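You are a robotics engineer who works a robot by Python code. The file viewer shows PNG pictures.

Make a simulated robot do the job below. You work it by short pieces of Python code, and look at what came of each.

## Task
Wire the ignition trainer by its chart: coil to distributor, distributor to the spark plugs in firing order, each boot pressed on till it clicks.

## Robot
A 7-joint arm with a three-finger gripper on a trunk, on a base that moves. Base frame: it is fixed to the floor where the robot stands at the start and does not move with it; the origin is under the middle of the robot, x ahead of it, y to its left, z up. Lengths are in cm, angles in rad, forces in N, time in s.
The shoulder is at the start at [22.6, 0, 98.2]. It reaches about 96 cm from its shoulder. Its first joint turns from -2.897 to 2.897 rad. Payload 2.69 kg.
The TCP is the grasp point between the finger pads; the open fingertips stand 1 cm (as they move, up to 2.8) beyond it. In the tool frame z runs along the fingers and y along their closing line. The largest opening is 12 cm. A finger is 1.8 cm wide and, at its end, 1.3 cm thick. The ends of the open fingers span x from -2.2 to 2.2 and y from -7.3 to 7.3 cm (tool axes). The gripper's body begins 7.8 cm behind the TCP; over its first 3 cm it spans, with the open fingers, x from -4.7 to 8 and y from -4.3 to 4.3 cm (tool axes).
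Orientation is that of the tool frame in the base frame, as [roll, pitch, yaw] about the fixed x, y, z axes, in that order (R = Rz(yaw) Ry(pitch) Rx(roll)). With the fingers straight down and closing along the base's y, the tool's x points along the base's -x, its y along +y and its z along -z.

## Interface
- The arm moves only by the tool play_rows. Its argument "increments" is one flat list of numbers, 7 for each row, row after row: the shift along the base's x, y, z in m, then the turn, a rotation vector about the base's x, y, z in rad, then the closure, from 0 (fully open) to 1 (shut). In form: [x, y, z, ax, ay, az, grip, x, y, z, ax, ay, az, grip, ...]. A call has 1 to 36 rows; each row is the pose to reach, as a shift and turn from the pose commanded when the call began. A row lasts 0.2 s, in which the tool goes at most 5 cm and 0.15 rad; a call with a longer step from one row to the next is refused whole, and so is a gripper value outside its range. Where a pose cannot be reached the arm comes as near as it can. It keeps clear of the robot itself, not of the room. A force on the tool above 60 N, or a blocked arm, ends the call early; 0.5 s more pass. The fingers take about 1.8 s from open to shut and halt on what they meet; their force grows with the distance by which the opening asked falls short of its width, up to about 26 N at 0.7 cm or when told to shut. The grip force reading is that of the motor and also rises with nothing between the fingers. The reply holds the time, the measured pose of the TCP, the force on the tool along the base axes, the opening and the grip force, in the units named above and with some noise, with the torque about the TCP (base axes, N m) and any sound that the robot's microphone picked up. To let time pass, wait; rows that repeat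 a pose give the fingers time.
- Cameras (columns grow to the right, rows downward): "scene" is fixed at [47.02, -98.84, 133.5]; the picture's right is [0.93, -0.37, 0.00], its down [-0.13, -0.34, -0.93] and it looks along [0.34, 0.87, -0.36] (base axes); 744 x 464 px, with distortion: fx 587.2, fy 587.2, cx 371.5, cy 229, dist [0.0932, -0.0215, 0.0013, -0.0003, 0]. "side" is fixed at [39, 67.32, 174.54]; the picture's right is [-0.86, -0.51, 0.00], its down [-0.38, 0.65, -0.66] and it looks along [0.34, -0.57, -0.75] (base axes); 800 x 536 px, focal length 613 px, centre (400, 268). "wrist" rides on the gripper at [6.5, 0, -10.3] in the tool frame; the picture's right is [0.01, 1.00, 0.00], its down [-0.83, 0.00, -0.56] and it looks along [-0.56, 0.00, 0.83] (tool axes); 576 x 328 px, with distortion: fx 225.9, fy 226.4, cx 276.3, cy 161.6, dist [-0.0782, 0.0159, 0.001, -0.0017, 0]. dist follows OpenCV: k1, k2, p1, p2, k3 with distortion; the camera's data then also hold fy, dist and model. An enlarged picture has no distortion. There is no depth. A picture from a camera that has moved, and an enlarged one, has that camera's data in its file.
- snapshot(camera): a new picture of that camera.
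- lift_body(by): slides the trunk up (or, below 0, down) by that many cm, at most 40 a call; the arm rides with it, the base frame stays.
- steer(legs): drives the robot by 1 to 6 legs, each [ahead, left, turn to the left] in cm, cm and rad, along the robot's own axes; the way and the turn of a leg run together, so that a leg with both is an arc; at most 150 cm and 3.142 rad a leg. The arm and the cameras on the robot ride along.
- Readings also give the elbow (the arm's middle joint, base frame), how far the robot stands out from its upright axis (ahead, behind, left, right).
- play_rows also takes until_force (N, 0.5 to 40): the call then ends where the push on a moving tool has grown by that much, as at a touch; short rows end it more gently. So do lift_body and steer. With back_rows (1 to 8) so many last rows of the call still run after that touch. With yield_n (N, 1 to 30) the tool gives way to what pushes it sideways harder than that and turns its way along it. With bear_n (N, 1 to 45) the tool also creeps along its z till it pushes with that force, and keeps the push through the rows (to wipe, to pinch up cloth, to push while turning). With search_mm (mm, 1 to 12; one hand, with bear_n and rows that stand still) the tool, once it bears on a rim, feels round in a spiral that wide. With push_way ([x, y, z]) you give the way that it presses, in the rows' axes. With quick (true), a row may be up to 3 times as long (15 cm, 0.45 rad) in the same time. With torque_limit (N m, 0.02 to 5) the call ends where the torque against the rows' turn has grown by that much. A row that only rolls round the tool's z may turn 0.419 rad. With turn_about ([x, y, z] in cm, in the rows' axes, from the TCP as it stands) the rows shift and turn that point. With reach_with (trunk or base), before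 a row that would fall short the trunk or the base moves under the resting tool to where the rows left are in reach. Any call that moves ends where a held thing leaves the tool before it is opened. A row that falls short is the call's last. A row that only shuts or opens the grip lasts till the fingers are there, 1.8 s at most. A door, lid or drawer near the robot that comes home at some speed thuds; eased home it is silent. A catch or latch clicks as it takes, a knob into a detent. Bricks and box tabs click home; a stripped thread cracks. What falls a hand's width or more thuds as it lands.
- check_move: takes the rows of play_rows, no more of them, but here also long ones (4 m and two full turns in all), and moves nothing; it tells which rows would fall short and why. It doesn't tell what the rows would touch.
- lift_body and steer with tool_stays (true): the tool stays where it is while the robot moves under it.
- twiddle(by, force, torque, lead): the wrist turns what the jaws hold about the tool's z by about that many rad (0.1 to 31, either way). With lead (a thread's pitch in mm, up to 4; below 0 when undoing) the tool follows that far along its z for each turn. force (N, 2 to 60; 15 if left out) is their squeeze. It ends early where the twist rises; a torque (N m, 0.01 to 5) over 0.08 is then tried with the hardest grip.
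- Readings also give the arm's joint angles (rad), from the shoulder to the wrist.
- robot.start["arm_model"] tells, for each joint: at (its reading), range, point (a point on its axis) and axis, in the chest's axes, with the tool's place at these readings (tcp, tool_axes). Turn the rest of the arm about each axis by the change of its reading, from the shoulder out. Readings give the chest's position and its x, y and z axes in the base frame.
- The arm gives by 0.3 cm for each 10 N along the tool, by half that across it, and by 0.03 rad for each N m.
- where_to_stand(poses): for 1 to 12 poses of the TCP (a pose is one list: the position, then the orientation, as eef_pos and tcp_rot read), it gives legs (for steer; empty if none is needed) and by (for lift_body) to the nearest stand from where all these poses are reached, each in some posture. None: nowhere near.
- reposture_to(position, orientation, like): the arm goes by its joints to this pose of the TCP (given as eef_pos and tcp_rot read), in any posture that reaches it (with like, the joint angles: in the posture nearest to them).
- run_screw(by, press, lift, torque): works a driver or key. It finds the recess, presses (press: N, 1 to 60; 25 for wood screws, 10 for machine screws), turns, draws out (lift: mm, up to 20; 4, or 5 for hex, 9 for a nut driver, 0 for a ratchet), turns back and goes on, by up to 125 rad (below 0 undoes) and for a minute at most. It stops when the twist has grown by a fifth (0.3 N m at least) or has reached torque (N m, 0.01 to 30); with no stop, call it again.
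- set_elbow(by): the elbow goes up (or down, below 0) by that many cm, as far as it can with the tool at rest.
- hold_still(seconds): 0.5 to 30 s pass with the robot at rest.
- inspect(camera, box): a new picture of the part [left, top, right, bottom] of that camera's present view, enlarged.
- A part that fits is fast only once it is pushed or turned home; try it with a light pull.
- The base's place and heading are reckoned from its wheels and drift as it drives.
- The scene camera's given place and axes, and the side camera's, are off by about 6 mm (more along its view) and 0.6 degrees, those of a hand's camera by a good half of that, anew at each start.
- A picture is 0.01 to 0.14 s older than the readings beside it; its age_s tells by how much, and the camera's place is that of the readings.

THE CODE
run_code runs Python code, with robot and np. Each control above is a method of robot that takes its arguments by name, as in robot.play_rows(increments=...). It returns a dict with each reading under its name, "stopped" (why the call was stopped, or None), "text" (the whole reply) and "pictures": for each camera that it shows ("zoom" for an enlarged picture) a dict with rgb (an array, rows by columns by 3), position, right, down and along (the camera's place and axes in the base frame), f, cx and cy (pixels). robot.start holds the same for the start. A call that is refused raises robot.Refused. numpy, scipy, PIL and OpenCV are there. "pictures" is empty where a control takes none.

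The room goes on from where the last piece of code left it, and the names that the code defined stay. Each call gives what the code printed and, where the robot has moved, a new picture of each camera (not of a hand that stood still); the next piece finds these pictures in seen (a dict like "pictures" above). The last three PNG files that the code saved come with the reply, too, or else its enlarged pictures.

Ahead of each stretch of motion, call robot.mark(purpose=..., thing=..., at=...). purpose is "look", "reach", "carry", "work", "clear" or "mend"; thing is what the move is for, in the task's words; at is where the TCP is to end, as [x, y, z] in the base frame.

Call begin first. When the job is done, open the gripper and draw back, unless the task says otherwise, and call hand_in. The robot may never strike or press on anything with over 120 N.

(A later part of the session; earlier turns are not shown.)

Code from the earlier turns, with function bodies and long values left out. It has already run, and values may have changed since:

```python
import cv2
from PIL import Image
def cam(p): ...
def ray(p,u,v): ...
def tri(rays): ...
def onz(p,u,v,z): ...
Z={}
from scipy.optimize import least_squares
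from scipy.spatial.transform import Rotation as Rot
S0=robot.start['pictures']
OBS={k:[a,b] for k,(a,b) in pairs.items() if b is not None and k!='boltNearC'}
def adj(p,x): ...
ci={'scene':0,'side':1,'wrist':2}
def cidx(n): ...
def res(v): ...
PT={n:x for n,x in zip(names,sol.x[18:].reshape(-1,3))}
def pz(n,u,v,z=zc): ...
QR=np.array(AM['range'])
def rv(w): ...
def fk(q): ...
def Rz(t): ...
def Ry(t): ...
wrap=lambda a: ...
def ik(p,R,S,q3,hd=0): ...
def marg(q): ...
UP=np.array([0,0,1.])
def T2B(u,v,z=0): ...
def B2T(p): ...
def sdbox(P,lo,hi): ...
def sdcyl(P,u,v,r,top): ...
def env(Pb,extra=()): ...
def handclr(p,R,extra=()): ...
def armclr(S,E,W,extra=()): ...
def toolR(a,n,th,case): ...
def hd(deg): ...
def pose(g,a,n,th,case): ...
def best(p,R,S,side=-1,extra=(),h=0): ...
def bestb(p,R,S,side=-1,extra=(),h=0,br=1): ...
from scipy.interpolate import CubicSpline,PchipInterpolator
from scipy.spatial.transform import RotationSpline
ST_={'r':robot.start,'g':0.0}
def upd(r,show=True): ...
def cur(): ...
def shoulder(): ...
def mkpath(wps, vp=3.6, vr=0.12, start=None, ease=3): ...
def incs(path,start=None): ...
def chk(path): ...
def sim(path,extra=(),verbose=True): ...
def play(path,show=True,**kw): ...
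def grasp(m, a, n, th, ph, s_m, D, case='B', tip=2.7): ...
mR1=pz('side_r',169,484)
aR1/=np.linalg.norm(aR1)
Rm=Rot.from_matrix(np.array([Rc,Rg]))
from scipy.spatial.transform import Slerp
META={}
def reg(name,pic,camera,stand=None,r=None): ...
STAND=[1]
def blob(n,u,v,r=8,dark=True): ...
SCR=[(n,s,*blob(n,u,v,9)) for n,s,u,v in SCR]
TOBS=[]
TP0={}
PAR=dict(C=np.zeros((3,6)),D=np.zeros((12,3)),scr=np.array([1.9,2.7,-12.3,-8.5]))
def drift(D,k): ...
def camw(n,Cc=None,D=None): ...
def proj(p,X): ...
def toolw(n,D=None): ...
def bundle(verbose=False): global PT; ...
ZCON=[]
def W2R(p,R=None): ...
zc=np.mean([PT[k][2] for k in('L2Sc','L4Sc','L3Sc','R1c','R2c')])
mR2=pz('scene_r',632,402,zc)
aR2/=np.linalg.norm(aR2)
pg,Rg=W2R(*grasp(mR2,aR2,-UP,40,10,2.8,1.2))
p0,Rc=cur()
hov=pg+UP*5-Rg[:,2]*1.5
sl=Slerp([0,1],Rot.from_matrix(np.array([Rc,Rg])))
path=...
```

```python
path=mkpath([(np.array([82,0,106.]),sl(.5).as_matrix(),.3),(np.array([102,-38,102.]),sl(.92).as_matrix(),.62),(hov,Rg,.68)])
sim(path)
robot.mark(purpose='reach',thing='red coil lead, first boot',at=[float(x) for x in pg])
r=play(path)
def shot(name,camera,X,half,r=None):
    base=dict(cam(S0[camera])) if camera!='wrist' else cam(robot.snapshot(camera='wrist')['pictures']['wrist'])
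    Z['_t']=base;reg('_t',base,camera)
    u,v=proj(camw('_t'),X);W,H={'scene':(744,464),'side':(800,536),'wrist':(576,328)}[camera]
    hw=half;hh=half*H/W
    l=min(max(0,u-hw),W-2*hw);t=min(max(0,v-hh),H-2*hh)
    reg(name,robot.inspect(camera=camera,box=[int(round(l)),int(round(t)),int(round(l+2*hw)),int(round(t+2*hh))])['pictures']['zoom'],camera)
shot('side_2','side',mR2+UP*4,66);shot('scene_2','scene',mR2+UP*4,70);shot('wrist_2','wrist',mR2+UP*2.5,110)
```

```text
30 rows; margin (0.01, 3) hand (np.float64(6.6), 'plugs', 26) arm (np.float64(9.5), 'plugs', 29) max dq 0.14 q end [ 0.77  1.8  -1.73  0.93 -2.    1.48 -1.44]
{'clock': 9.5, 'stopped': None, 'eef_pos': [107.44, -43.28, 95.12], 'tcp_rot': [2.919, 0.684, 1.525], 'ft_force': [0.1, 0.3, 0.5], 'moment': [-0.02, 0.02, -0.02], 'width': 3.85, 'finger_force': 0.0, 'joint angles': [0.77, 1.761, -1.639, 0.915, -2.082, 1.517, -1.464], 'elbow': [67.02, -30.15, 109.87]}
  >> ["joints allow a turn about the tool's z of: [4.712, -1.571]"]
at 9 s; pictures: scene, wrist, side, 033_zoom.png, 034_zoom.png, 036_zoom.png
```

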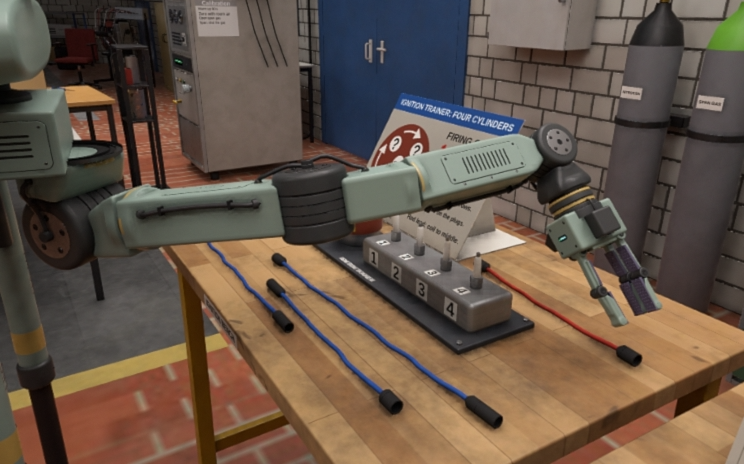

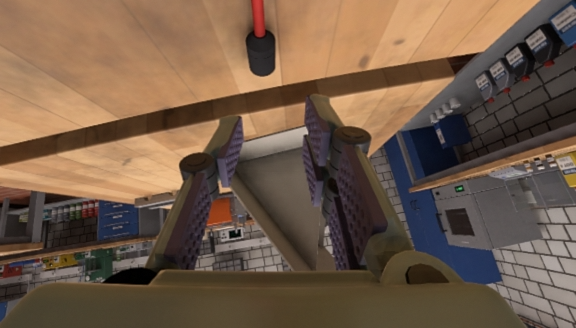

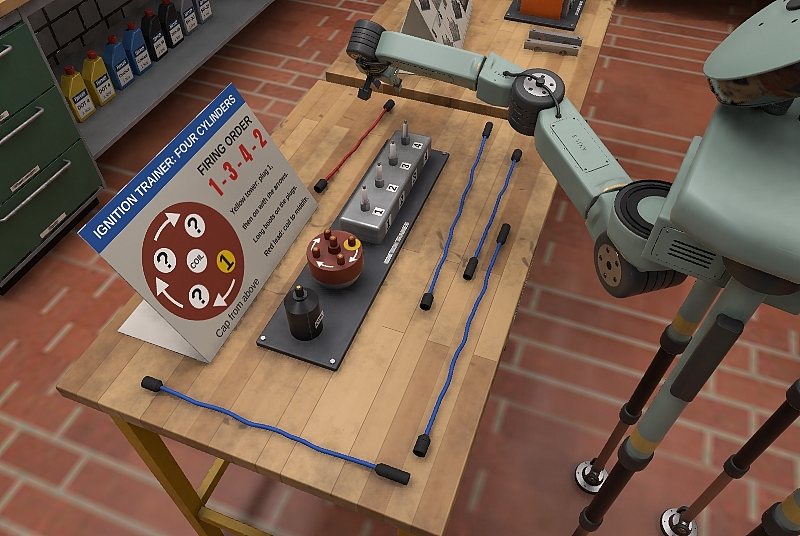

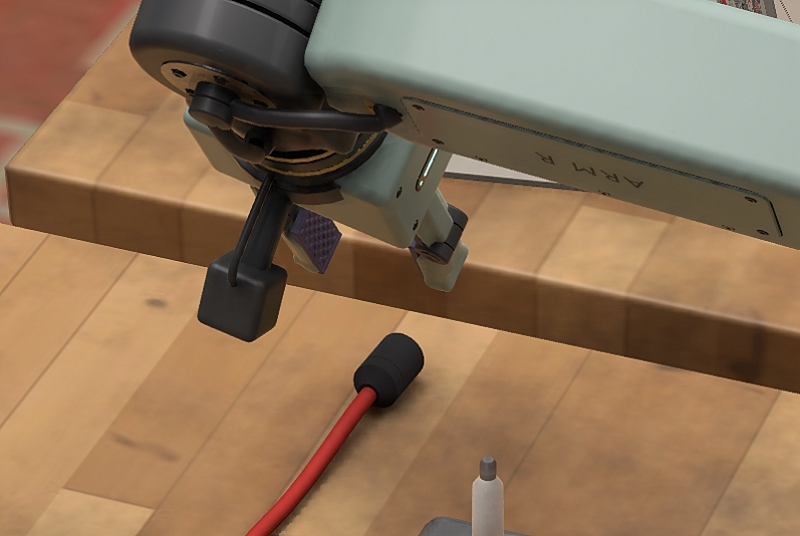

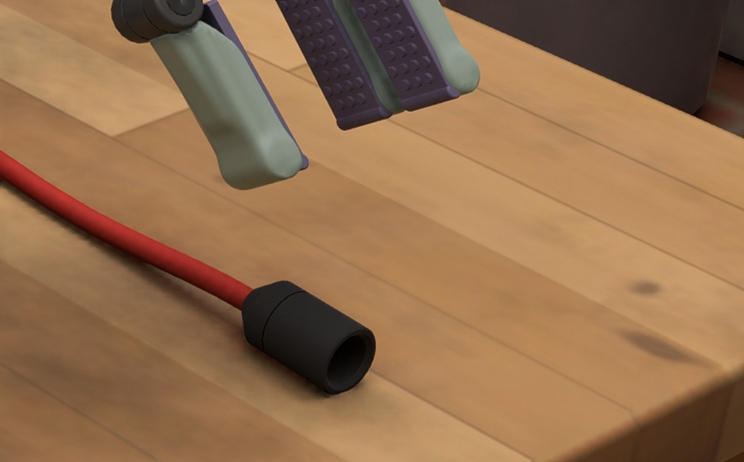

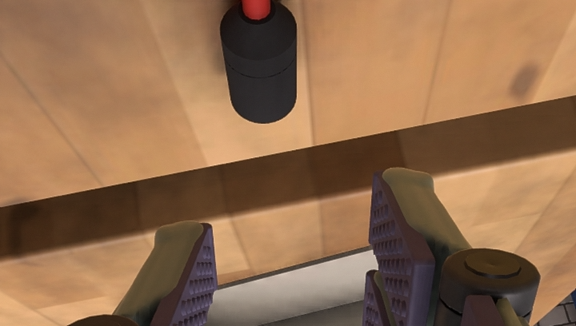

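```python
p,R=cur()
shot('scene_2h','scene',p+R@np.array([0,-3.8,-10.4]),62)
def crop(n,u,v,h=40,s=8):
    im=Z[n]['rgb'];u,v=int(round(u)),int(round(v));im=np.pad(im,((h,h),(h,h),(0,0)))
    return cv2.resize(im[v:v+2*h,u:u+2*h],None,fx=s,fy=s,interpolation=cv2.INTER_CUBIC)
def overlay(n,pts,fn,s=2,lines=(),gain=1.0):
    im=cv2.resize(np.clip(Z[n]['rgb'].astype(float)*gain,0,255).astype(np.uint8),None,fx=s,fy=s,interpolation=cv2.INTER_CUBIC);c=camw(n)
    for X in pts:
        u,v=(proj(c,X)+.5)*s-.5;cv2.drawMarker(im,(int(round(u)),int(round(v))),(0,255,0),cv2.MARKER_CROSS,9,1)
    for L in lines:
        uv=((proj(c,L)+.5)*s-.5);cv2.polylines(im,[(uv*16).round().astype(np.int32)],False,(255,255,0),1,cv2.LINE_AA,4)
    Image.fromarray(im).save(fn)
for n,s in(('scene_2h',[(a,-1,b) for a in(1,-1) for b in(0,1)]),):
    pw,Rw=toolw(n);sc=PAR['scr']
    print([(x,proj(camw(n),pw+Rw@np.array([x[0]*sc[0],x[1]*sc[1],sc[2+x[2]]])).round(0)) for x in s])
pw,Rw=toolw('scene_2');w=3.85/2
tp=[pw+Rw@np.array(x) for x in[(2.2,w,2.7),(.4,w,2.7),(-.4,w,2.7),(-2.2,w,2.7),(.9,-w,2.7),(-.9,-w,2.7)]]
overlay('scene_2',tp+[mR2,PT['R2c']],'a.png');overlay('wrist_2',tp+[mR2,PT['R2c']],'b.png');overlay('scene_2h',[],'c.png',1)
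```

```text
[((1, -1, 0), array([307., 183.])), ((1, -1, 1), array([377., 317.])), ((-1, -1, 0), array([385., 136.])), ((-1, -1, 1), array([458., 274.]))]
at 9 s; pictures: a.png, b.png, c.png
```

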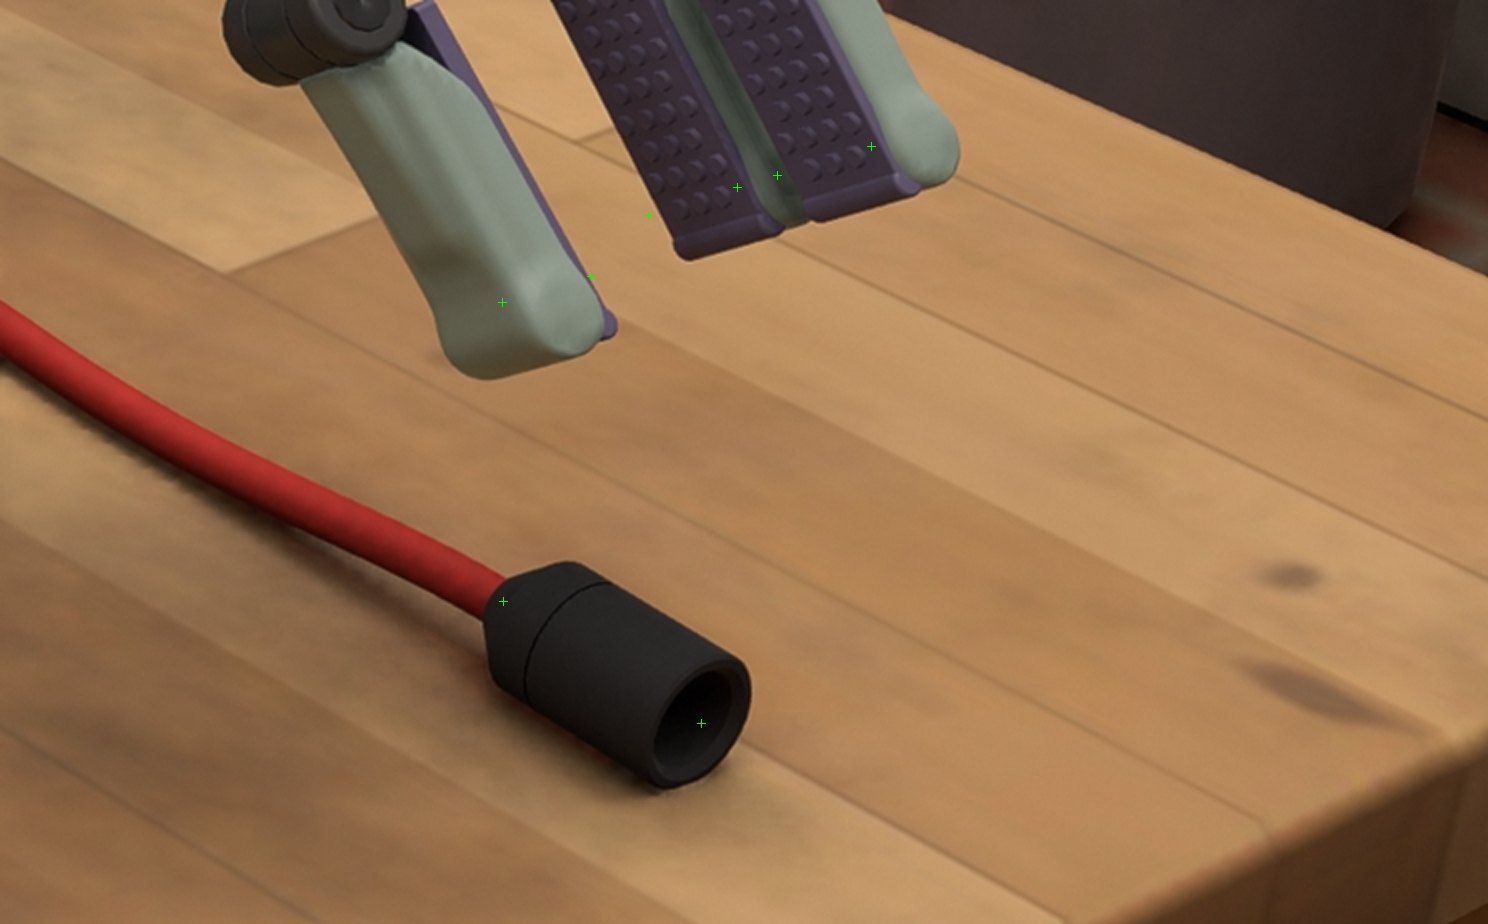

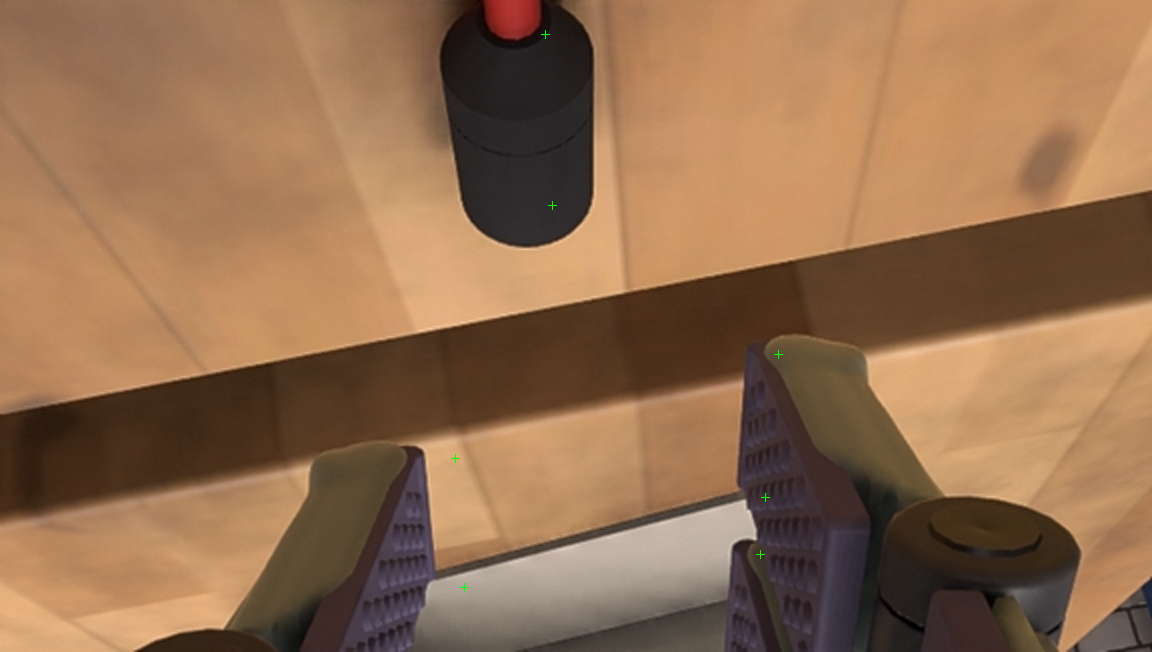

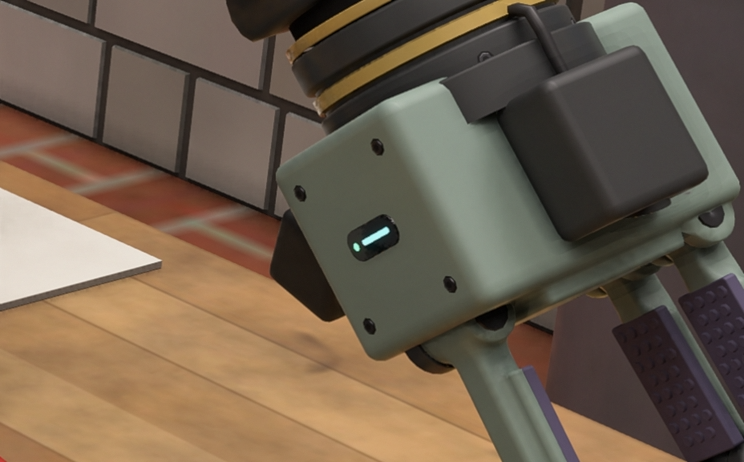

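```python
SCR+=[('scene_2h',s,*blob('scene_2h',u,v,12)) for s,u,v in[((1,-1,0),300,192),((1,-1,1),370,325),((-1,-1,0),377,146),((-1,-1,1),450,284)]]
sg=np.array([.15,.04,.1])
for k,x in dict(F1=(2.15,w,2.7),F2=(.45,w,2.7),F3=(-.45,w,2.7),F4=(-2.15,w,2.7),Th1=(.85,-w,2.7),Th2=(-.85,-w,2.7)).items():TP0[k]=(np.array(x),sg)
TOBS+=[('scene_2','F1',339,127),('scene_2','F2',385,114),('scene_2','F3',405,108),('scene_2','F4',452,94),('scene_2','Th2',308,165),
('wrist_2','F1',375,172),('wrist_2','F2',370,243),('wrist_2','F3',367,272),('wrist_2','Th1',211,225),('wrist_2','Th2',217,287)]
OBS['R2c']+=[('wrist_2',256.5,9),('side_2',369,394),('scene_2',251,300)]
OBS['R2m']=[('scene_2',350,361),('wrist_2',263.5,97),('scene_r',632,402)]
import inspect as _i
PRI=dict(scr=np.array([1.7,4.2,-12.3,-8.6]))
src='''
def bundle(verbose=False):
    global PT
    names=list(OBS);tn=sorted({o[1] for o in TOBS});ns=STAND[0]
    X0=np.array([PT[n] if n in PT else tri([ray(camw(o[0]),*o[1:]) for o in OBS[n]])[0] for n in names])
    ims=sorted({o[0] for n in names for o in OBS[n]}|{s[0] for s in SCR}|{o[0] for o in TOBS})
    wi=[n for n in ims if META[n]['cam']=='wrist']
    def unpack(v):
        Cc=v[:18].reshape(3,6);D=np.zeros((12,3));D[1:ns+1]=v[18:18+3*ns].reshape(-1,3);i=18+3*ns
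        return Cc,D,v[i:i+4],v[i+4:i+4+3*len(tn)].reshape(-1,3),v[i+4+3*len(tn):].reshape(-1,3)
    def res(v,rep=False):
        Cc,D,sc,TPs,X=unpack(v);r=[];cs={n:camw(n,Cc,D) for n in ims};tw={n:toolw(n,D) for n in ims}
        for i,s in enumerate((1,1,.55)):r+=list(Cc[i,:3]/(.45*s))+list(Cc[i,3:]/(np.radians(.4)*s))
        for k in range(1,ns+1):r+=list((D[k]-D[k-1])/np.array([.7,.7,.008]))
        def add(n,x,uv,tag,sg):
            p=cs[n];e=proj(p,x)-np.array(uv);cm=np.linalg.norm(x-p['position'])/p['f']
            r.extend(e/np.hypot(sg,(.05 if (tag[0]=='*')!=(n in wi) else .01)/cm))
            if rep and np.abs(e*cm).max()>rep:print('   ',n,tag,e.round(1),(e*cm).round(2))
        for n,x in zip(names,X):
            for o in OBS[n]:add(o[0],x,o[1:],n,1.0 if n[0] in 'TPcb' and n[:2]!='ch' else 2.)
        for n,s,u,vv in SCR:
            p,R=tw[n];add(n,p+R@np.array([s[0]*sc[0],s[1]*sc[1],sc[2+s[2]]]),(u,vv),'*scr',1)
        for n,k,u,vv in TOBS:
            p,R=tw[n];add(n,p+R@TPs[tn.index(k)],(u,vv),'*'+k,2)
        for k,x in zip(tn,TPs):r+=list((x-TP0[k][0])/TP0[k][1])
        r+=list((sc-PRI['scr'])/np.array([1,.25,1,.4]))
        g=lambda n:X[names.index(n)]
        for grp,s in((['P1','P2','P3','P4'],.02),(['T1','Tb','Tc','Td'],.03),(['L2Sc','L4Sc','L3Sc','R1c','R2c','R2m','L2Sm'],.07),(['L1Lc','L2Lc','L3Lc','L4Lc'],.08),(['chartTL','chartTR'],.1)):
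            z=np.array([g(n)[2] for n in grp]);r+=list((z-z.mean())/s)
        for n,z,s in ZCON:r.append((g(n)[2]-z)/s)
        return np.array(r)
    v0=np.r_[PAR['C'].ravel(),PAR['D'][1:ns+1].ravel(),PAR['scr'],np.array([TP0[k][0] for k in tn],float).ravel(),X0.ravel()]
    sol=least_squares(res,v0,loss='soft_l1',x_scale='jac',max_nfev=25)
    Cc,D,sc,TPs,X=unpack(sol.x);PAR.update(C=Cc,D=D,scr=sc,TP=dict(zip(tn,TPs)));PT=dict(zip(names,X))
    print('cost',round(sol.cost,1),'C',Cc.round(3).tolist(),'D',D[:ns+1].round(3).tolist(),'scr',sc.round(2),{k:v.round(2).tolist() for k,v in PAR['TP'].items()});res(sol.x,.13)
    print({k:PT[k].round(2).tolist() for k in PT if verbose or k in('coil','Tm','T1','P1','P4','R2c','L2Sc')})
'''
exec(src);bundle(True)
```

```text
cost 15.8 C [[0.707, 0.551, -0.21, -0.0, -0.008, -0.006], [-0.184, 0.134, 0.352, 0.001, -0.004, -0.001], [-0.209, 0.127, -0.036, 0.001, -0.004, 0.004]] D [[0.0, 0.0, 0.0], [0.14, -0.026, 0.0]] scr [  1.7    4.21 -12.71  -9.12] {'F1': [2.19, 1.94, 2.69], 'F2': [0.4, 1.94, 2.7], 'F3': [-0.41, 1.93, 2.7], 'F4': [-2.19, 1.93, 2.7], 'Th1': [0.88, -1.94, 2.69], 'Th2': [-0.85, -1.95, 2.74]}
    wrist_t L3Lc [-0.7  0.1] [-0.13  0.02]
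    side0 chartTL [0.4 1.1] [0.07 0.18]
    scene_p chartBR [-2.3  1.8] [-0.15  0.11]
{'coil': [85.52, 20.9, 98.24], 'T1': [85.72, 5.36, 95.98], 'Tb': [84.9, 10.09, 95.99], 'Tc': [89.69, 10.92, 95.98], 'Td': [90.42, 6.12, 95.99], 'Tm': [87.66, 8.13, 97.38], 'P1': [89.98, -5.69, 98.04], 'P2': [91.22, -13.07, 98.03], 'P3': [92.44, -20.5, 98.03], 'P4': [93.67, -27.93, 98.04], 'boltNear4': [87.29, -34.49, 87.6], 'L1Lc': [61.64, 36.38, 86.95], 'L2Sm': [57.06, 31.31, 87.04], 'L2Sc': [57.59, 28.06, 87.03], 'L2Lc': [64.69, -15.22, 86.97], 'L3Lc': [67.29, -9.41, 86.95], 'L4Sc': [70.56, 3.0, 87.03], 'L4Lc': [82.02, -45.49, 86.96], 'L3Sc': [72.47, -40.66, 87.09], 'R1c': [105.5, -13.42, 87.06], 'R2c': [108.06, -43.09, 87.08], 'chartTL': [110.3, 37.33, 112.48], 'chartTR': [117.23, -4.11, 112.45], 'chartBR': [102.71, -6.43, 86.23], 'L1Lm': [56.5, 35.45, 86.64], 'R2m': [108.37, -46.34, 87.06]}
at 9 s; pictures: none, as the robot has not moved
```

```python
zc=87.05;zt=86.0
OT=PT['Tm'].copy();OT[2]=0
V=PT['P1']-PT['P4'];V[2]=0;V/=np.linalg.norm(V);U=np.array([V[1],-V[0],0])
mR2=PT['R2m'].copy();aR2=mR2-PT['R2c'];aR2[2]=0;aR2/=np.linalg.norm(aR2);mR2[2]=zc
pg,Rg=W2R(*grasp(mR2,aR2,-UP,40,12,2.8,1.22,tip=2.77))
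path=mkpath([(pg+UP*2.5,Rg,.74),(pg,Rg,.75)],vp=1.2,vr=.06,ease=2)
sim(path)
robot.mark(purpose='reach',thing='red coil lead, first boot',at=[float(x) for x in pg])
r=play(path+[path[-1]]*2);print(pg)
shot('scene_3','scene',mR2+UP*1,62);shot('wrist_3','wrist',mR2-aR2*2,70)
```

```text
7 rows; margin (0.41, 0) hand (np.float64(4.5), 'table', 6) arm (np.float64(4.3), 'plugs', 6) max dq 0.03 q end [ 0.81  1.67 -1.64  1.   -2.17  1.46 -1.37]
{'clock': 11.3, 'stopped': None, 'eef_pos': [107.43, -43.32, 89.17], 'tcp_rot': [2.864, 0.68, 1.488], 'ft_force': [0.0, -0.6, 1.1], 'moment': [-0.04, 0.02, -0.03], 'width': 3.07, 'finger_force': 0.0, 'joint angles': [0.815, 1.689, -1.681, 1.007, -2.135, 1.443, -1.347], 'elbow': [66.31, -31.64, 107.27]}
  >> ['mean force: [0.2, -0.33, 0.67]', "joints allow a turn about the tool's z of: [4.538, -1.745]"]
[107.47602003 -43.47445037  89.31546403]
at 11 s; pictures: scene, wrist, side, 040_zoom.png, 042_zoom.png
```

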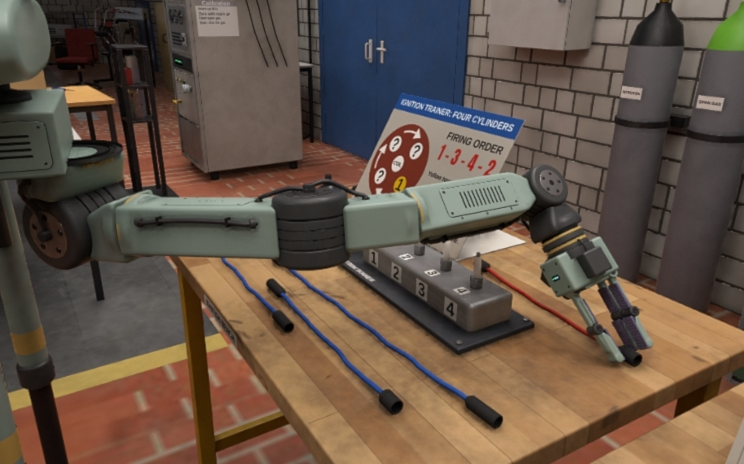

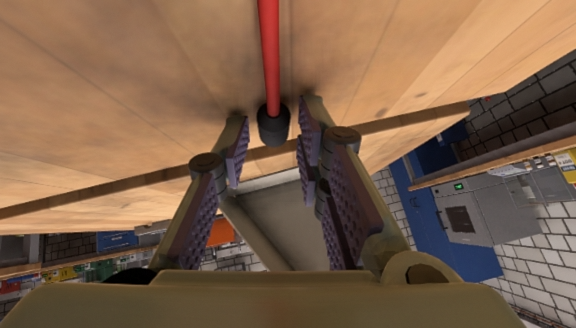

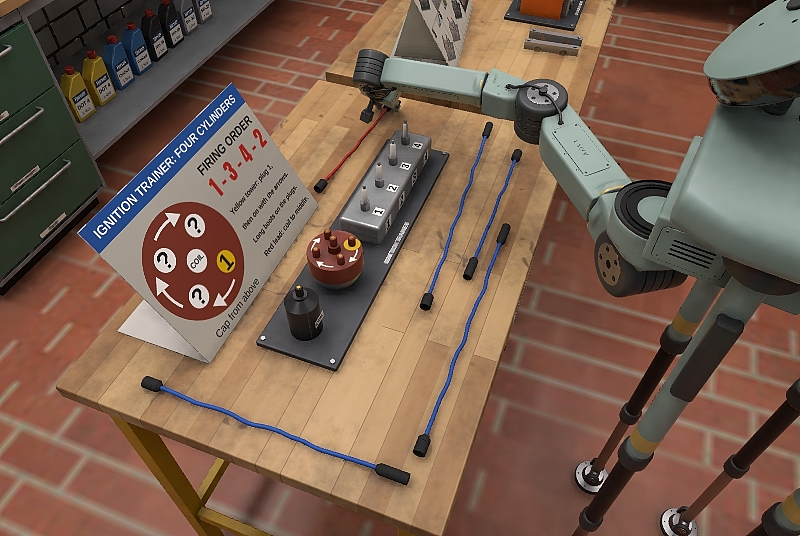

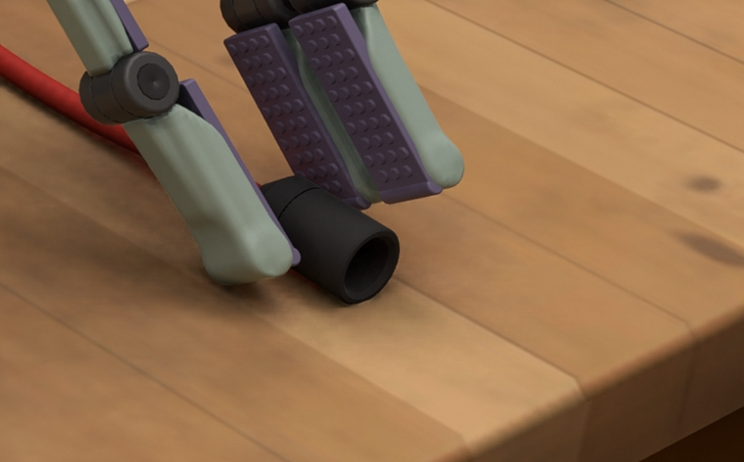

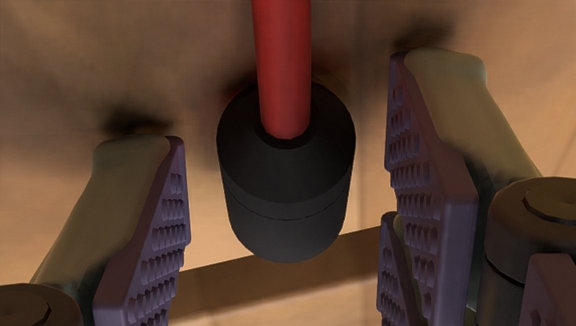

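```python
p,R=cur()
r=play([(p+np.array([0,0,.03]),R,.82),(p+np.array([0,0,.03]),R,1.0),(p+np.array([0,0,.03]),R,1.0),(p+np.array([0,0,.03]),R,1.0)])
shot('wrist_4','wrist',mR2-aR2*2,70)
pc,Rc=toolw('wrist_4');print('mouth in tool',Rc.T@(mR2-pc),Rc.T@aR2)
robot.mark(purpose='carry',thing='red coil lead to the coil',at=[float(x) for x in W2R(PT['coil'])+np.array([-1.5,-1.5,2])])
p,R=cur()
r=play(mkpath([(p+UP*6,R,1.0)],vp=2,ease=2))
shot('scene_5','scene',mR2+UP*6,62);shot('wrist_5','wrist',mR2-aR2*2+UP*6,70)
```

```text
{'clock': 12.7, 'stopped': None, 'eef_pos': [107.41, -43.23, 89.22], 'tcp_rot': [2.861, 0.682, 1.488], 'ft_force': [-0.7, 0.3, 0.5], 'moment': [-0.01, -0.03, 0.0], 'width': 2.01, 'finger_force': 25.8, 'joint angles': [0.819, 1.691, -1.681, 1.016, -2.135, 1.443, -1.342], 'elbow': [66.01, -31.92, 107.27]}
  >> ['mean force: [0.46, -0.1, 0.8]', "joints allow a turn about the tool's z of: [4.538, -1.745]"]
mouth in tool [-0.96336189  0.03842309  3.73416558] [-0.76412555 -0.00221825  0.64506374]
{'clock': 14.0, 'stopped': None, 'eef_pos': [107.58, -43.32, 95.37], 'tcp_rot': [2.861, 0.682, 1.49], 'ft_force': [-0.1, 0.6, -0.5], 'moment': [-0.01, 0.02, 0.02], 'width': 2.01, 'finger_force': 25.8, 'joint angles': [0.803, 1.761, -1.621, 0.969, -2.101, 1.501, -1.422], 'elbow': [66.32, -30.97, 109.94]}
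  >> ["joints allow a turn about the tool's z of: [4.712, -1.571]"]
at 14 s; pictures: scene, wrist, side, 046_zoom.png, 048_zoom.png, 050_zoom.png
```

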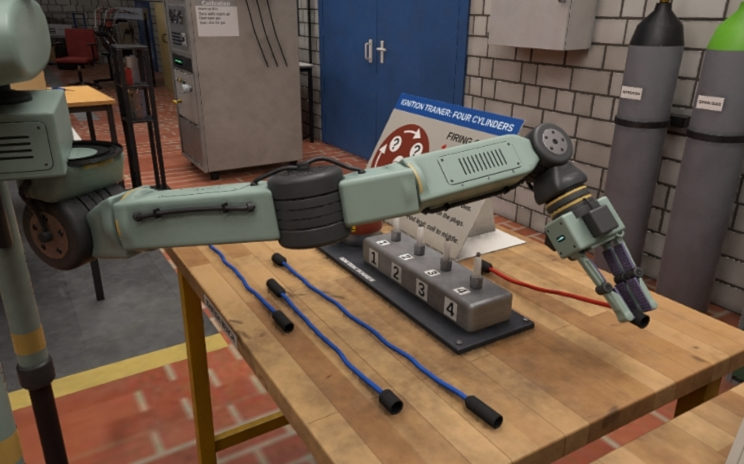

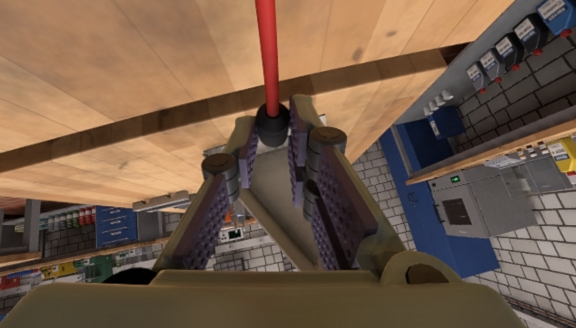

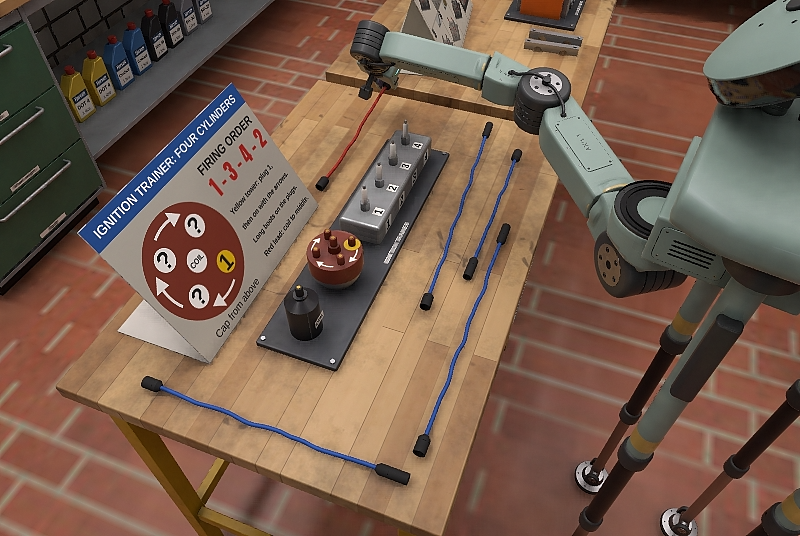

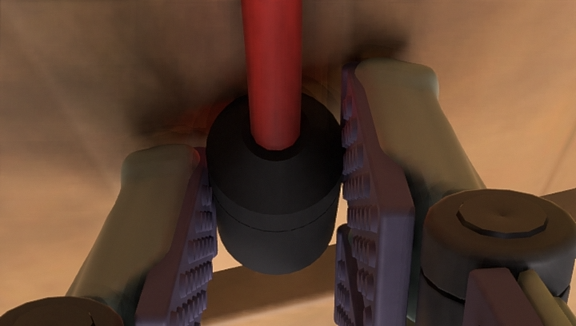

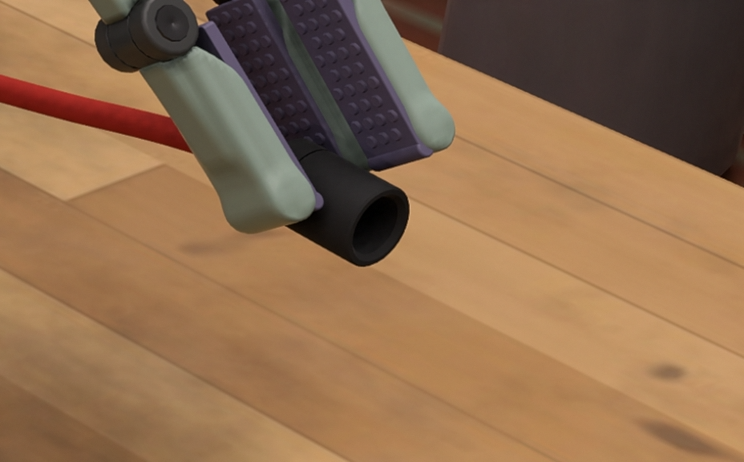

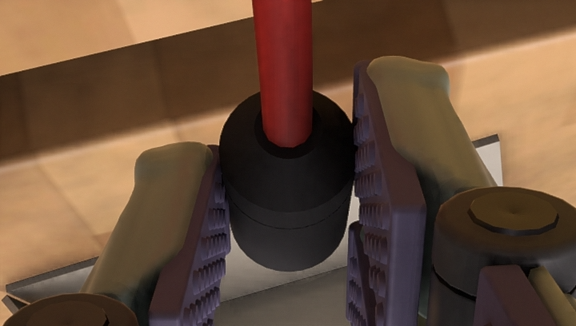

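```python
PROF={'S':[(0,1.03),(2.75,1.03),(3.4,.5)],'L':[(0,.91),(4.55,.91),(5.3,.48)]}
def perp(a):
    b=np.cross(a,[0.3,0.5,0.81]);b/=np.linalg.norm(b);return b,np.cross(a,b)
def rings(m,a,kind,N=48):
    b,c=perp(a);t=np.linspace(0,2*np.pi,N+1)[:,None]
    return [m-a*s+r*(np.cos(t)*b+np.sin(t)*c) for s,r in PROF[kind]]
def hull(n,m,a,kind):
    uv=proj(camw(n),np.concatenate(rings(m,a,kind))).astype(np.float32)
    return uv[cv2.convexHull(uv,returnPoints=False).ravel()].astype(float)
def sdh(H,P):
    E=np.roll(H,-1,0)-H;L=np.linalg.norm(E,axis=1);k=L>1e-3;N=np.stack([E[k,1],-E[k,0]],1)/L[k,None]
    if ((H.mean(0)-H[k])*N).sum(1).mean()>0:N=-N
    return ((P[:,None]-H[k][None])*N[None]).sum(2).max(1)
from scipy.ndimage import map_coordinates,gaussian_filter
def edges(n,H,rng):
    im=gaussian_filter(Z[n]['rgb'].astype(float),(.7,.7,0));g=im.max(2)
    Hc=np.r_[H,H[:1]];c=np.r_[0,np.cumsum(np.linalg.norm(np.diff(Hc,axis=0),axis=1))];s=np.linspace(0,c[-1],90,endpoint=False)
    f=lambda s:np.stack([np.interp(s%c[-1],c,Hc[:,i]) for i in(0,1)],1)
    P=f(s);T=f(s+2)-f(s-2);N=np.stack([T[:,1],-T[:,0]],1);N/=np.linalg.norm(N,axis=1)[:,None];N*=np.sign(((P-H.mean(0))*N).sum(1))[:,None]
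    t=np.arange(-rng-4,rng+4.01,.5);out=[]
    for p,nn in zip(P,N):
        Q=p+t[:,None]*nn
        if Q.min()<1 or Q[:,0].max()>g.shape[1]-2 or Q[:,1].max()>g.shape[0]-2:continue
        v=map_coordinates(g,[Q[:,1],Q[:,0]],order=1);d=np.gradient(v);dd=d.copy();dd[:7]=0;dd[-7:]=0
        ok=np.r_[np.full(6,999),v[:-6]]<72;dd=dd*ok;i=dd.argmax()
        if dd[i]<=0 or i<8 or i>len(t)-9 or v[i+6]-v[i-6]<28:continue
        ins=im[int(round(Q[i-6,1])),int(round(Q[i-6,0]))];o=im[int(round(Q[i+6,1])),int(round(Q[i+6,0]))]
        if ins.max()-ins.min()>16 or o[2]>o[1]+12 or o[0]>o[1]*2.6:continue
        w=np.maximum(d[i-3:i+4],0);out.append(p+nn*(w@t[i-3:i+4])/w.sum())
    return np.array(out).reshape(-1,2)
def fitboot(ims,m,a,kind,frame='world',pts=(),sp=.5,sa=.2,r0=.3,sz=None,show=True):
    m0=np.array(m,float);a0=np.array(a,float)/np.linalg.norm(a);b,c=perp(a0);Lb=PROF[kind][-1][0]
    def ma(x):
        aa=a0+x[3]*b+x[4]*c;aa/=np.linalg.norm(aa);return m0-a0*Lb/2+x[:3]+aa*Lb/2,aa
    def tw(n,m,a):
        if frame=='world':return m,a
        p,R=toolw(n);return p+R@m,R@a
    cm={n:np.linalg.norm(tw(n,m0,a0)[0]-camw(n)['position'])/Z[n]['f'] for n in set(ims)|{p[0] for p in pts}}
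    def res(x,E):
        m,a=ma(x);r=[x[:3]/sp,x[3:]/sa]
        if sz is not None:r+=[[(m[2]-sz)/.03,a[2]/.01]]
        for n in E:
            if len(E[n]):r.append(sdh(hull(n,*tw(n,m,a),kind),E[n])*cm[n]/.05)
        for n,s,u,v in pts:
            mm,aa=tw(n,m,a);r.append((proj(camw(n),mm-aa*s)-np.array([u,v]))*cm[n]/.04)
        return np.concatenate(r)
    x=np.zeros(5)
    if pts:x=least_squares(res,x,args=({},)).x
    for rr in(r0,r0/2,.1,.07):
        E={n:edges(n,hull(n,*tw(n,*ma(x)),kind),max(2,rr/cm[n])) for n in ims}
        x=least_squares(res,x,args=(E,),loss='cauchy',diff_step=None,jac='3-point',x_scale=1,**{}).x if False else least_squares(lambda y:res(y-1,E),x+1,loss='cauchy',diff_step=2e-3).x-1
    m,a=ma(x);tiles=[]
    for n in ims:
        mm,aa=tw(n,m,a);H=hull(n,mm,aa,kind);cen=H.mean(0);h=max(45,np.ptp(H,axis=0).max()*.8);s=400/(2*h)
        M=np.array([[s,0,200-s*cen[0]],[0,s,200-s*cen[1]]]);im=cv2.warpAffine((255*(Z[n]['rgb']/255.)**.7).astype(np.uint8),M,(400,400),flags=cv2.INTER_CUBIC)
        tr=lambda P:((P-cen)*s+200)
        for L in[H]+[proj(camw(n),rg) for rg in rings(mm,aa,kind)[::2]]:cv2.polylines(im,[(tr(L)*16).round().astype(np.int32)],True,(255,255,0),1,cv2.LINE_AA,4)
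        for e in tr(E[n]):cv2.circle(im,(int(round(e[0])),int(round(e[1]))),1,(0,255,0),-1)
        tiles.append(im)
        print('  ',n,len(E[n]),'edge pts, rms cm',(np.sqrt(np.mean(sdh(H,E[n])**2))*cm[n]).round(3) if len(E[n]) else None)
    if show:Image.fromarray(np.concatenate(tiles,1)).save('fit.png')
    print('  mouth',m.round(2),'axis',a.round(3));return m,a
mt,at=fitboot(['scene_5','wrist_5'],Rc.T@(mR2-pc),Rc.T@aR2,'S','tool')
def place(m,n,mt,at,a=-UP):
    # tool pose (robot frame) that puts the held boot's mouth at m, axis a, the hand pointing along n
    a=np.array(a,float);z=np.array([0,0,1.]);nt=z-at*(z@at);nt/=np.linalg.norm(nt);n=n-a*(n@a);n=n/np.linalg.norm(n)
    R=np.stack([a,n,np.cross(a,n)],1)@np.stack([at,nt,np.cross(at,nt)],1).T
    return W2R(np.array(m)-R@mt,R)
p1,R1=place(T2B(8,-35,118),hd(42),mt,at)
p,R=cur();sl=Slerp([0,1],Rot.from_matrix(np.array([R,R1])))
path=mkpath([(np.array([105,-36,108.]),sl(.5).as_matrix(),1),(p1,R1,1)],vp=3,vr=.11)
sim(path);c=chk(path);print(c,p1)
if c[0].startswith('every'):r=play(path)
```

```text
scene_5 35 edge pts, rms cm 0.035
   wrist_5 53 edge pts, rms cm 0.025
  mouth [-0.77 -0.16  3.77] axis [-0.707 -0.012  0.707]
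17 rows; margin (0.19, 11) hand (np.float64(8.4), 'plugs', 0) arm (np.float64(9.8), 'plugs', 0) max dq 0.12 q end [ 0.92  1.86 -0.87  0.81 -1.21  1.74 -0.73]
['every row is in reach'] [ 99.94183545 -26.80827487 121.21099478]
{'clock': 18.1, 'stopped': None, 'eef_pos': [99.88, -26.91, 121.08], 'tcp_rot': [3.131, -0.788, 0.918], 'ft_force': [0.8, -0.6, -1.3], 'moment': [0.01, 0.05, 0.03], 'width': 1.96, 'finger_force': 25.7, 'joint angles': [0.915, 1.84, -0.843, 0.819, -1.236, 1.749, -0.731], 'elbow': [61.97, -33.3, 115.3]}
  >> ["joints allow a turn about the tool's z of: [3.84, -2.269]"]
at 18 s; pictures: scene, wrist, side, fit.png
```

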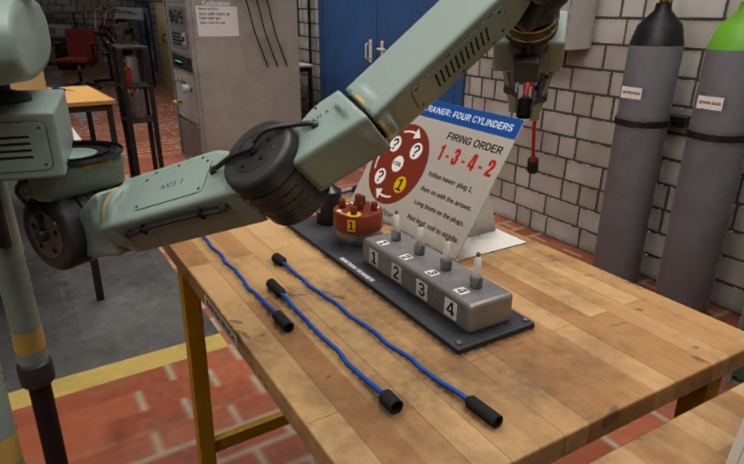

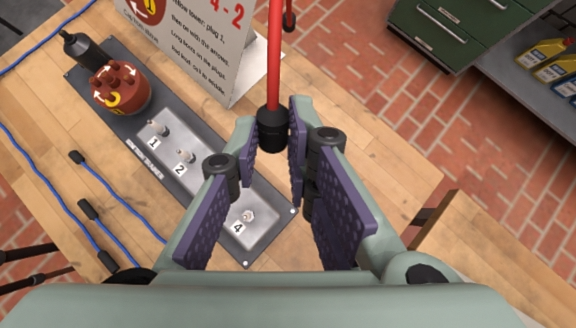

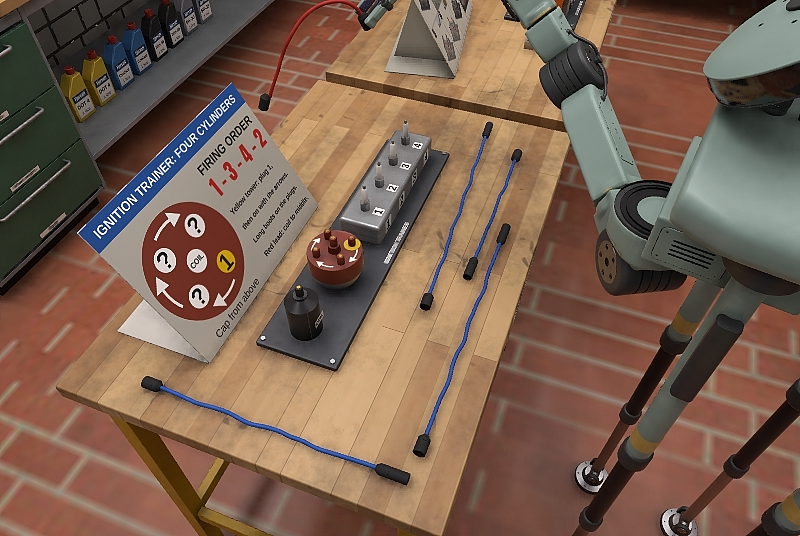

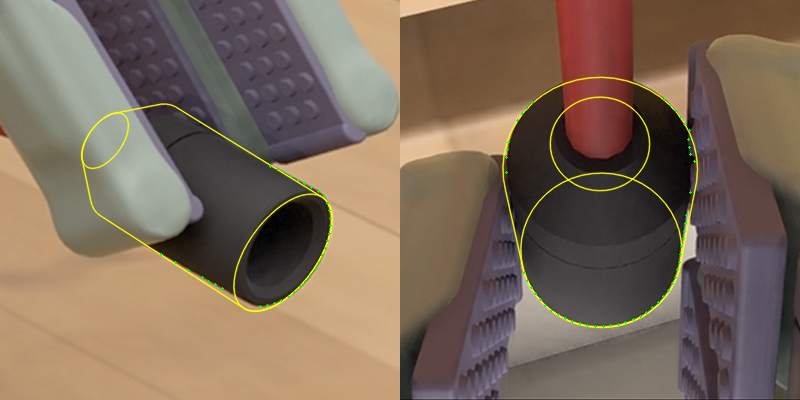

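```python
for c in('scene','side','wrist'):reg(c+'_6',seen[c],c)
X,e=tri([ray(camw('scene_6'),533,164),ray(camw('side_6'),264,102)]);print(X,B2T(X),e)
pw,Rw=toolw('scene_6');print(B2T(pw+Rw@mt))
shot('wrist_6a','wrist',T2B(0,-4,97),75);shot('wrist_6b','wrist',pw+Rw@(mt-at*2),60);shot('scene_6b','scene',pw+Rw@(mt-at*2),62);shot('side_6b','side',pw+Rw@(mt-at*2),66)
mt2,at2=fitboot(['scene_6b','wrist_6b','side_6b'],mt,at,'S','tool')
overlay('wrist_6a',[PT[k] for k in('coil','T1','Tb','Tc','Td','Tm','P1','P2')],'a.png')
```

```text
[115.82748764  -9.89307004 105.4391674 ] [ 24.83474991 -22.39423102 105.4391674 ] [np.float64(0.07745218622685908), np.float64(0.07745218622684667)]
[  7.91786798 -35.0725035  117.87542557]
   scene_6b 26 edge pts, rms cm 0.033
   wrist_6b 9 edge pts, rms cm 0.038
   side_6b 19 edge pts, rms cm 0.037
  mouth [-1.01 -0.19  3.61] axis [-0.795 -0.015  0.607]
at 21 s; pictures: fit.png, a.png
```

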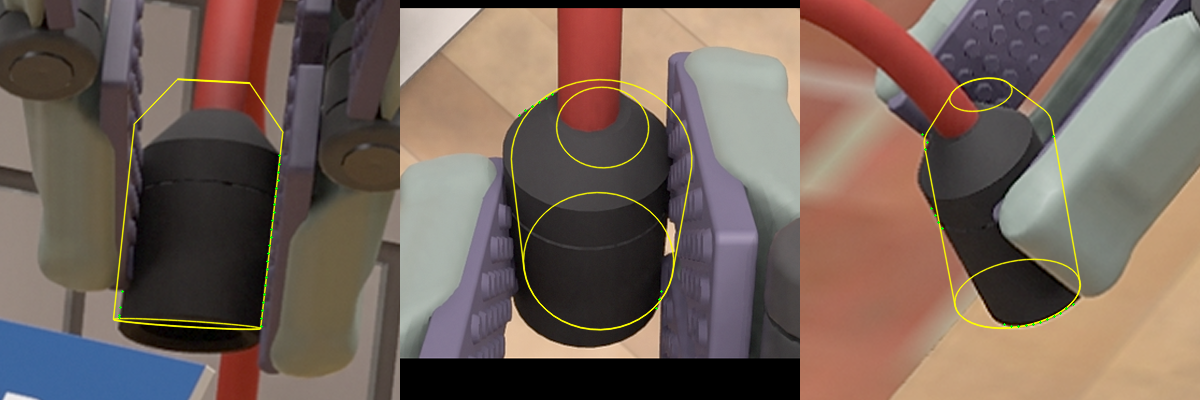

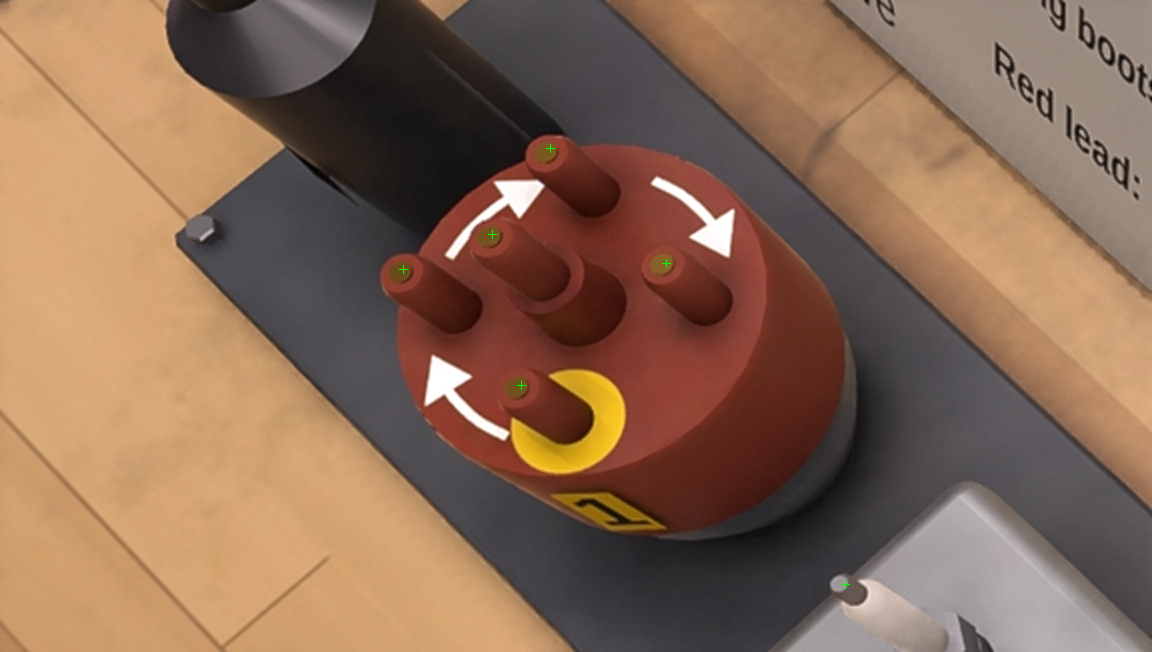

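```python
def piv(th,c=(0.9,-.2,2.5),s=2.3):
    a=np.array([-np.cos(np.radians(th)),0,np.sin(np.radians(th))]);return np.array(c)+a*s,a
mt2,at2=fitboot(['scene_6b','wrist_6b','side_6b'],*piv(25,(0.8,-.25,2.8),2.3),'S','tool',r0=.45)
print(np.degrees(np.arctan2(at2[2],-at2[0])))
overlay('side_6b',[],'a.png',1,gain=1.4);overlay('scene_6b',[],'b.png',1,gain=1.5)
```

```text
scene_6b 32 edge pts, rms cm 0.013
   wrist_6b 14 edge pts, rms cm 0.045
   side_6b 16 edge pts, rms cm 0.034
  mouth [-1.34 -0.2   3.65] axis [-0.873 -0.013  0.487]
29.137010108038993
at 21 s; pictures: fit.png, a.png, b.png
```

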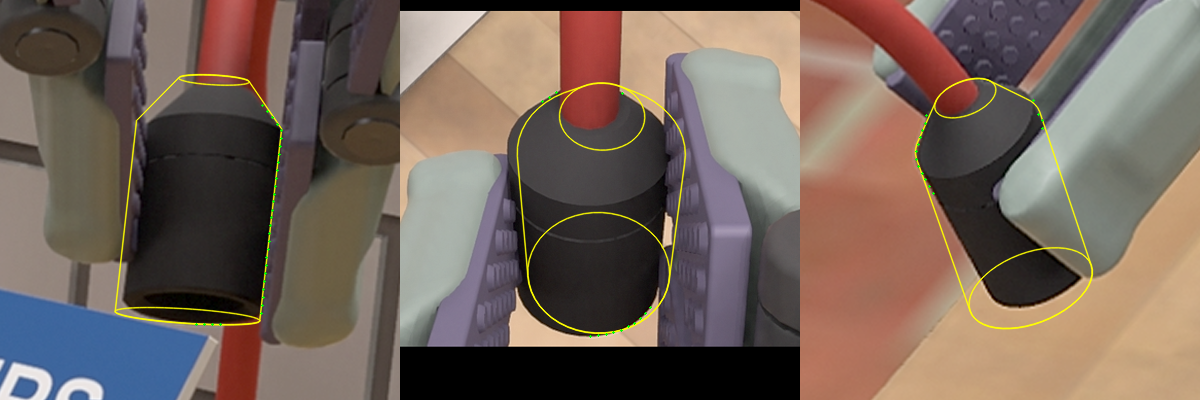

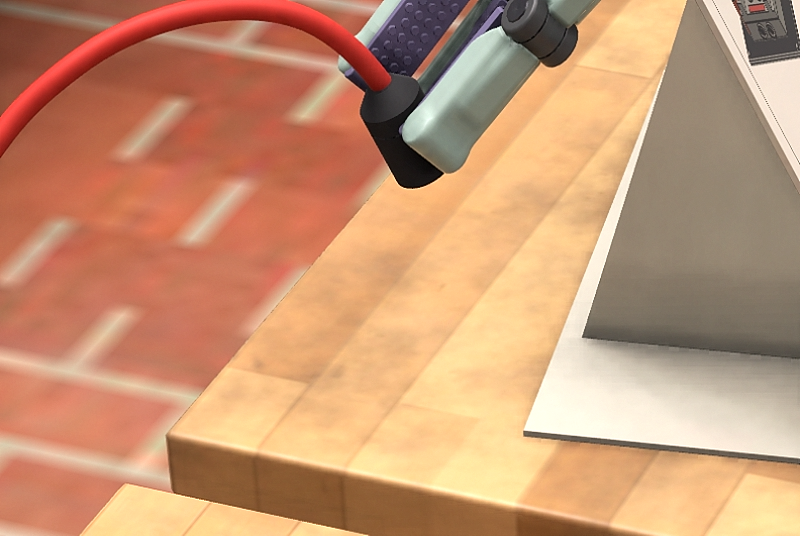

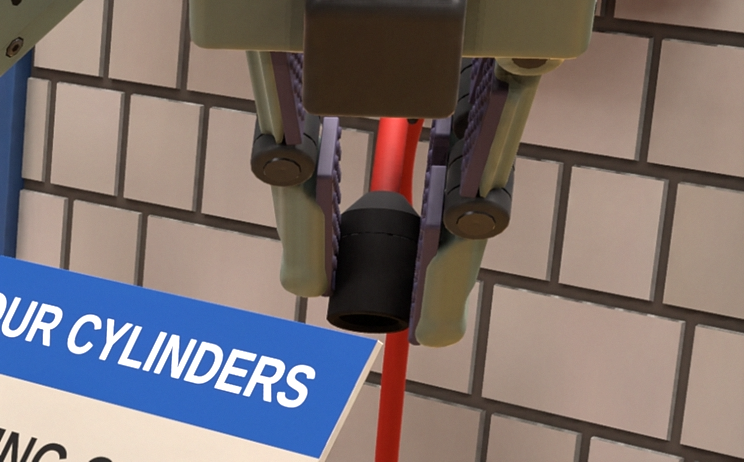

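```python
pw,Rw=toolw('scene_6');X=pw+Rw@np.array([.3,0,2.6])
shot('wrist_7','wrist',X,50);shot('scene_7','scene',X,62);shot('side_7','side',X,66)
for n,f in(('wrist_7','a.png'),('scene_7','b.png'),('side_7','c.png')):
    u,v=proj(camw(n),X);h=150 if n[0]=='w' else 110
    im=crop(n,u,v,h,3 if n[0]=='w' else 4);Image.fromarray((255*(im/255.)**.7).astype(np.uint8)).save(f);print(n,round(u)-h,round(v)-h,Z[n]['age_s'])
```

```text
wrist_7 138 17 0.113
scene_7 265 120 0.134
side_7 290 9 0.113
at 21 s; pictures: a.png, b.png, c.png
```

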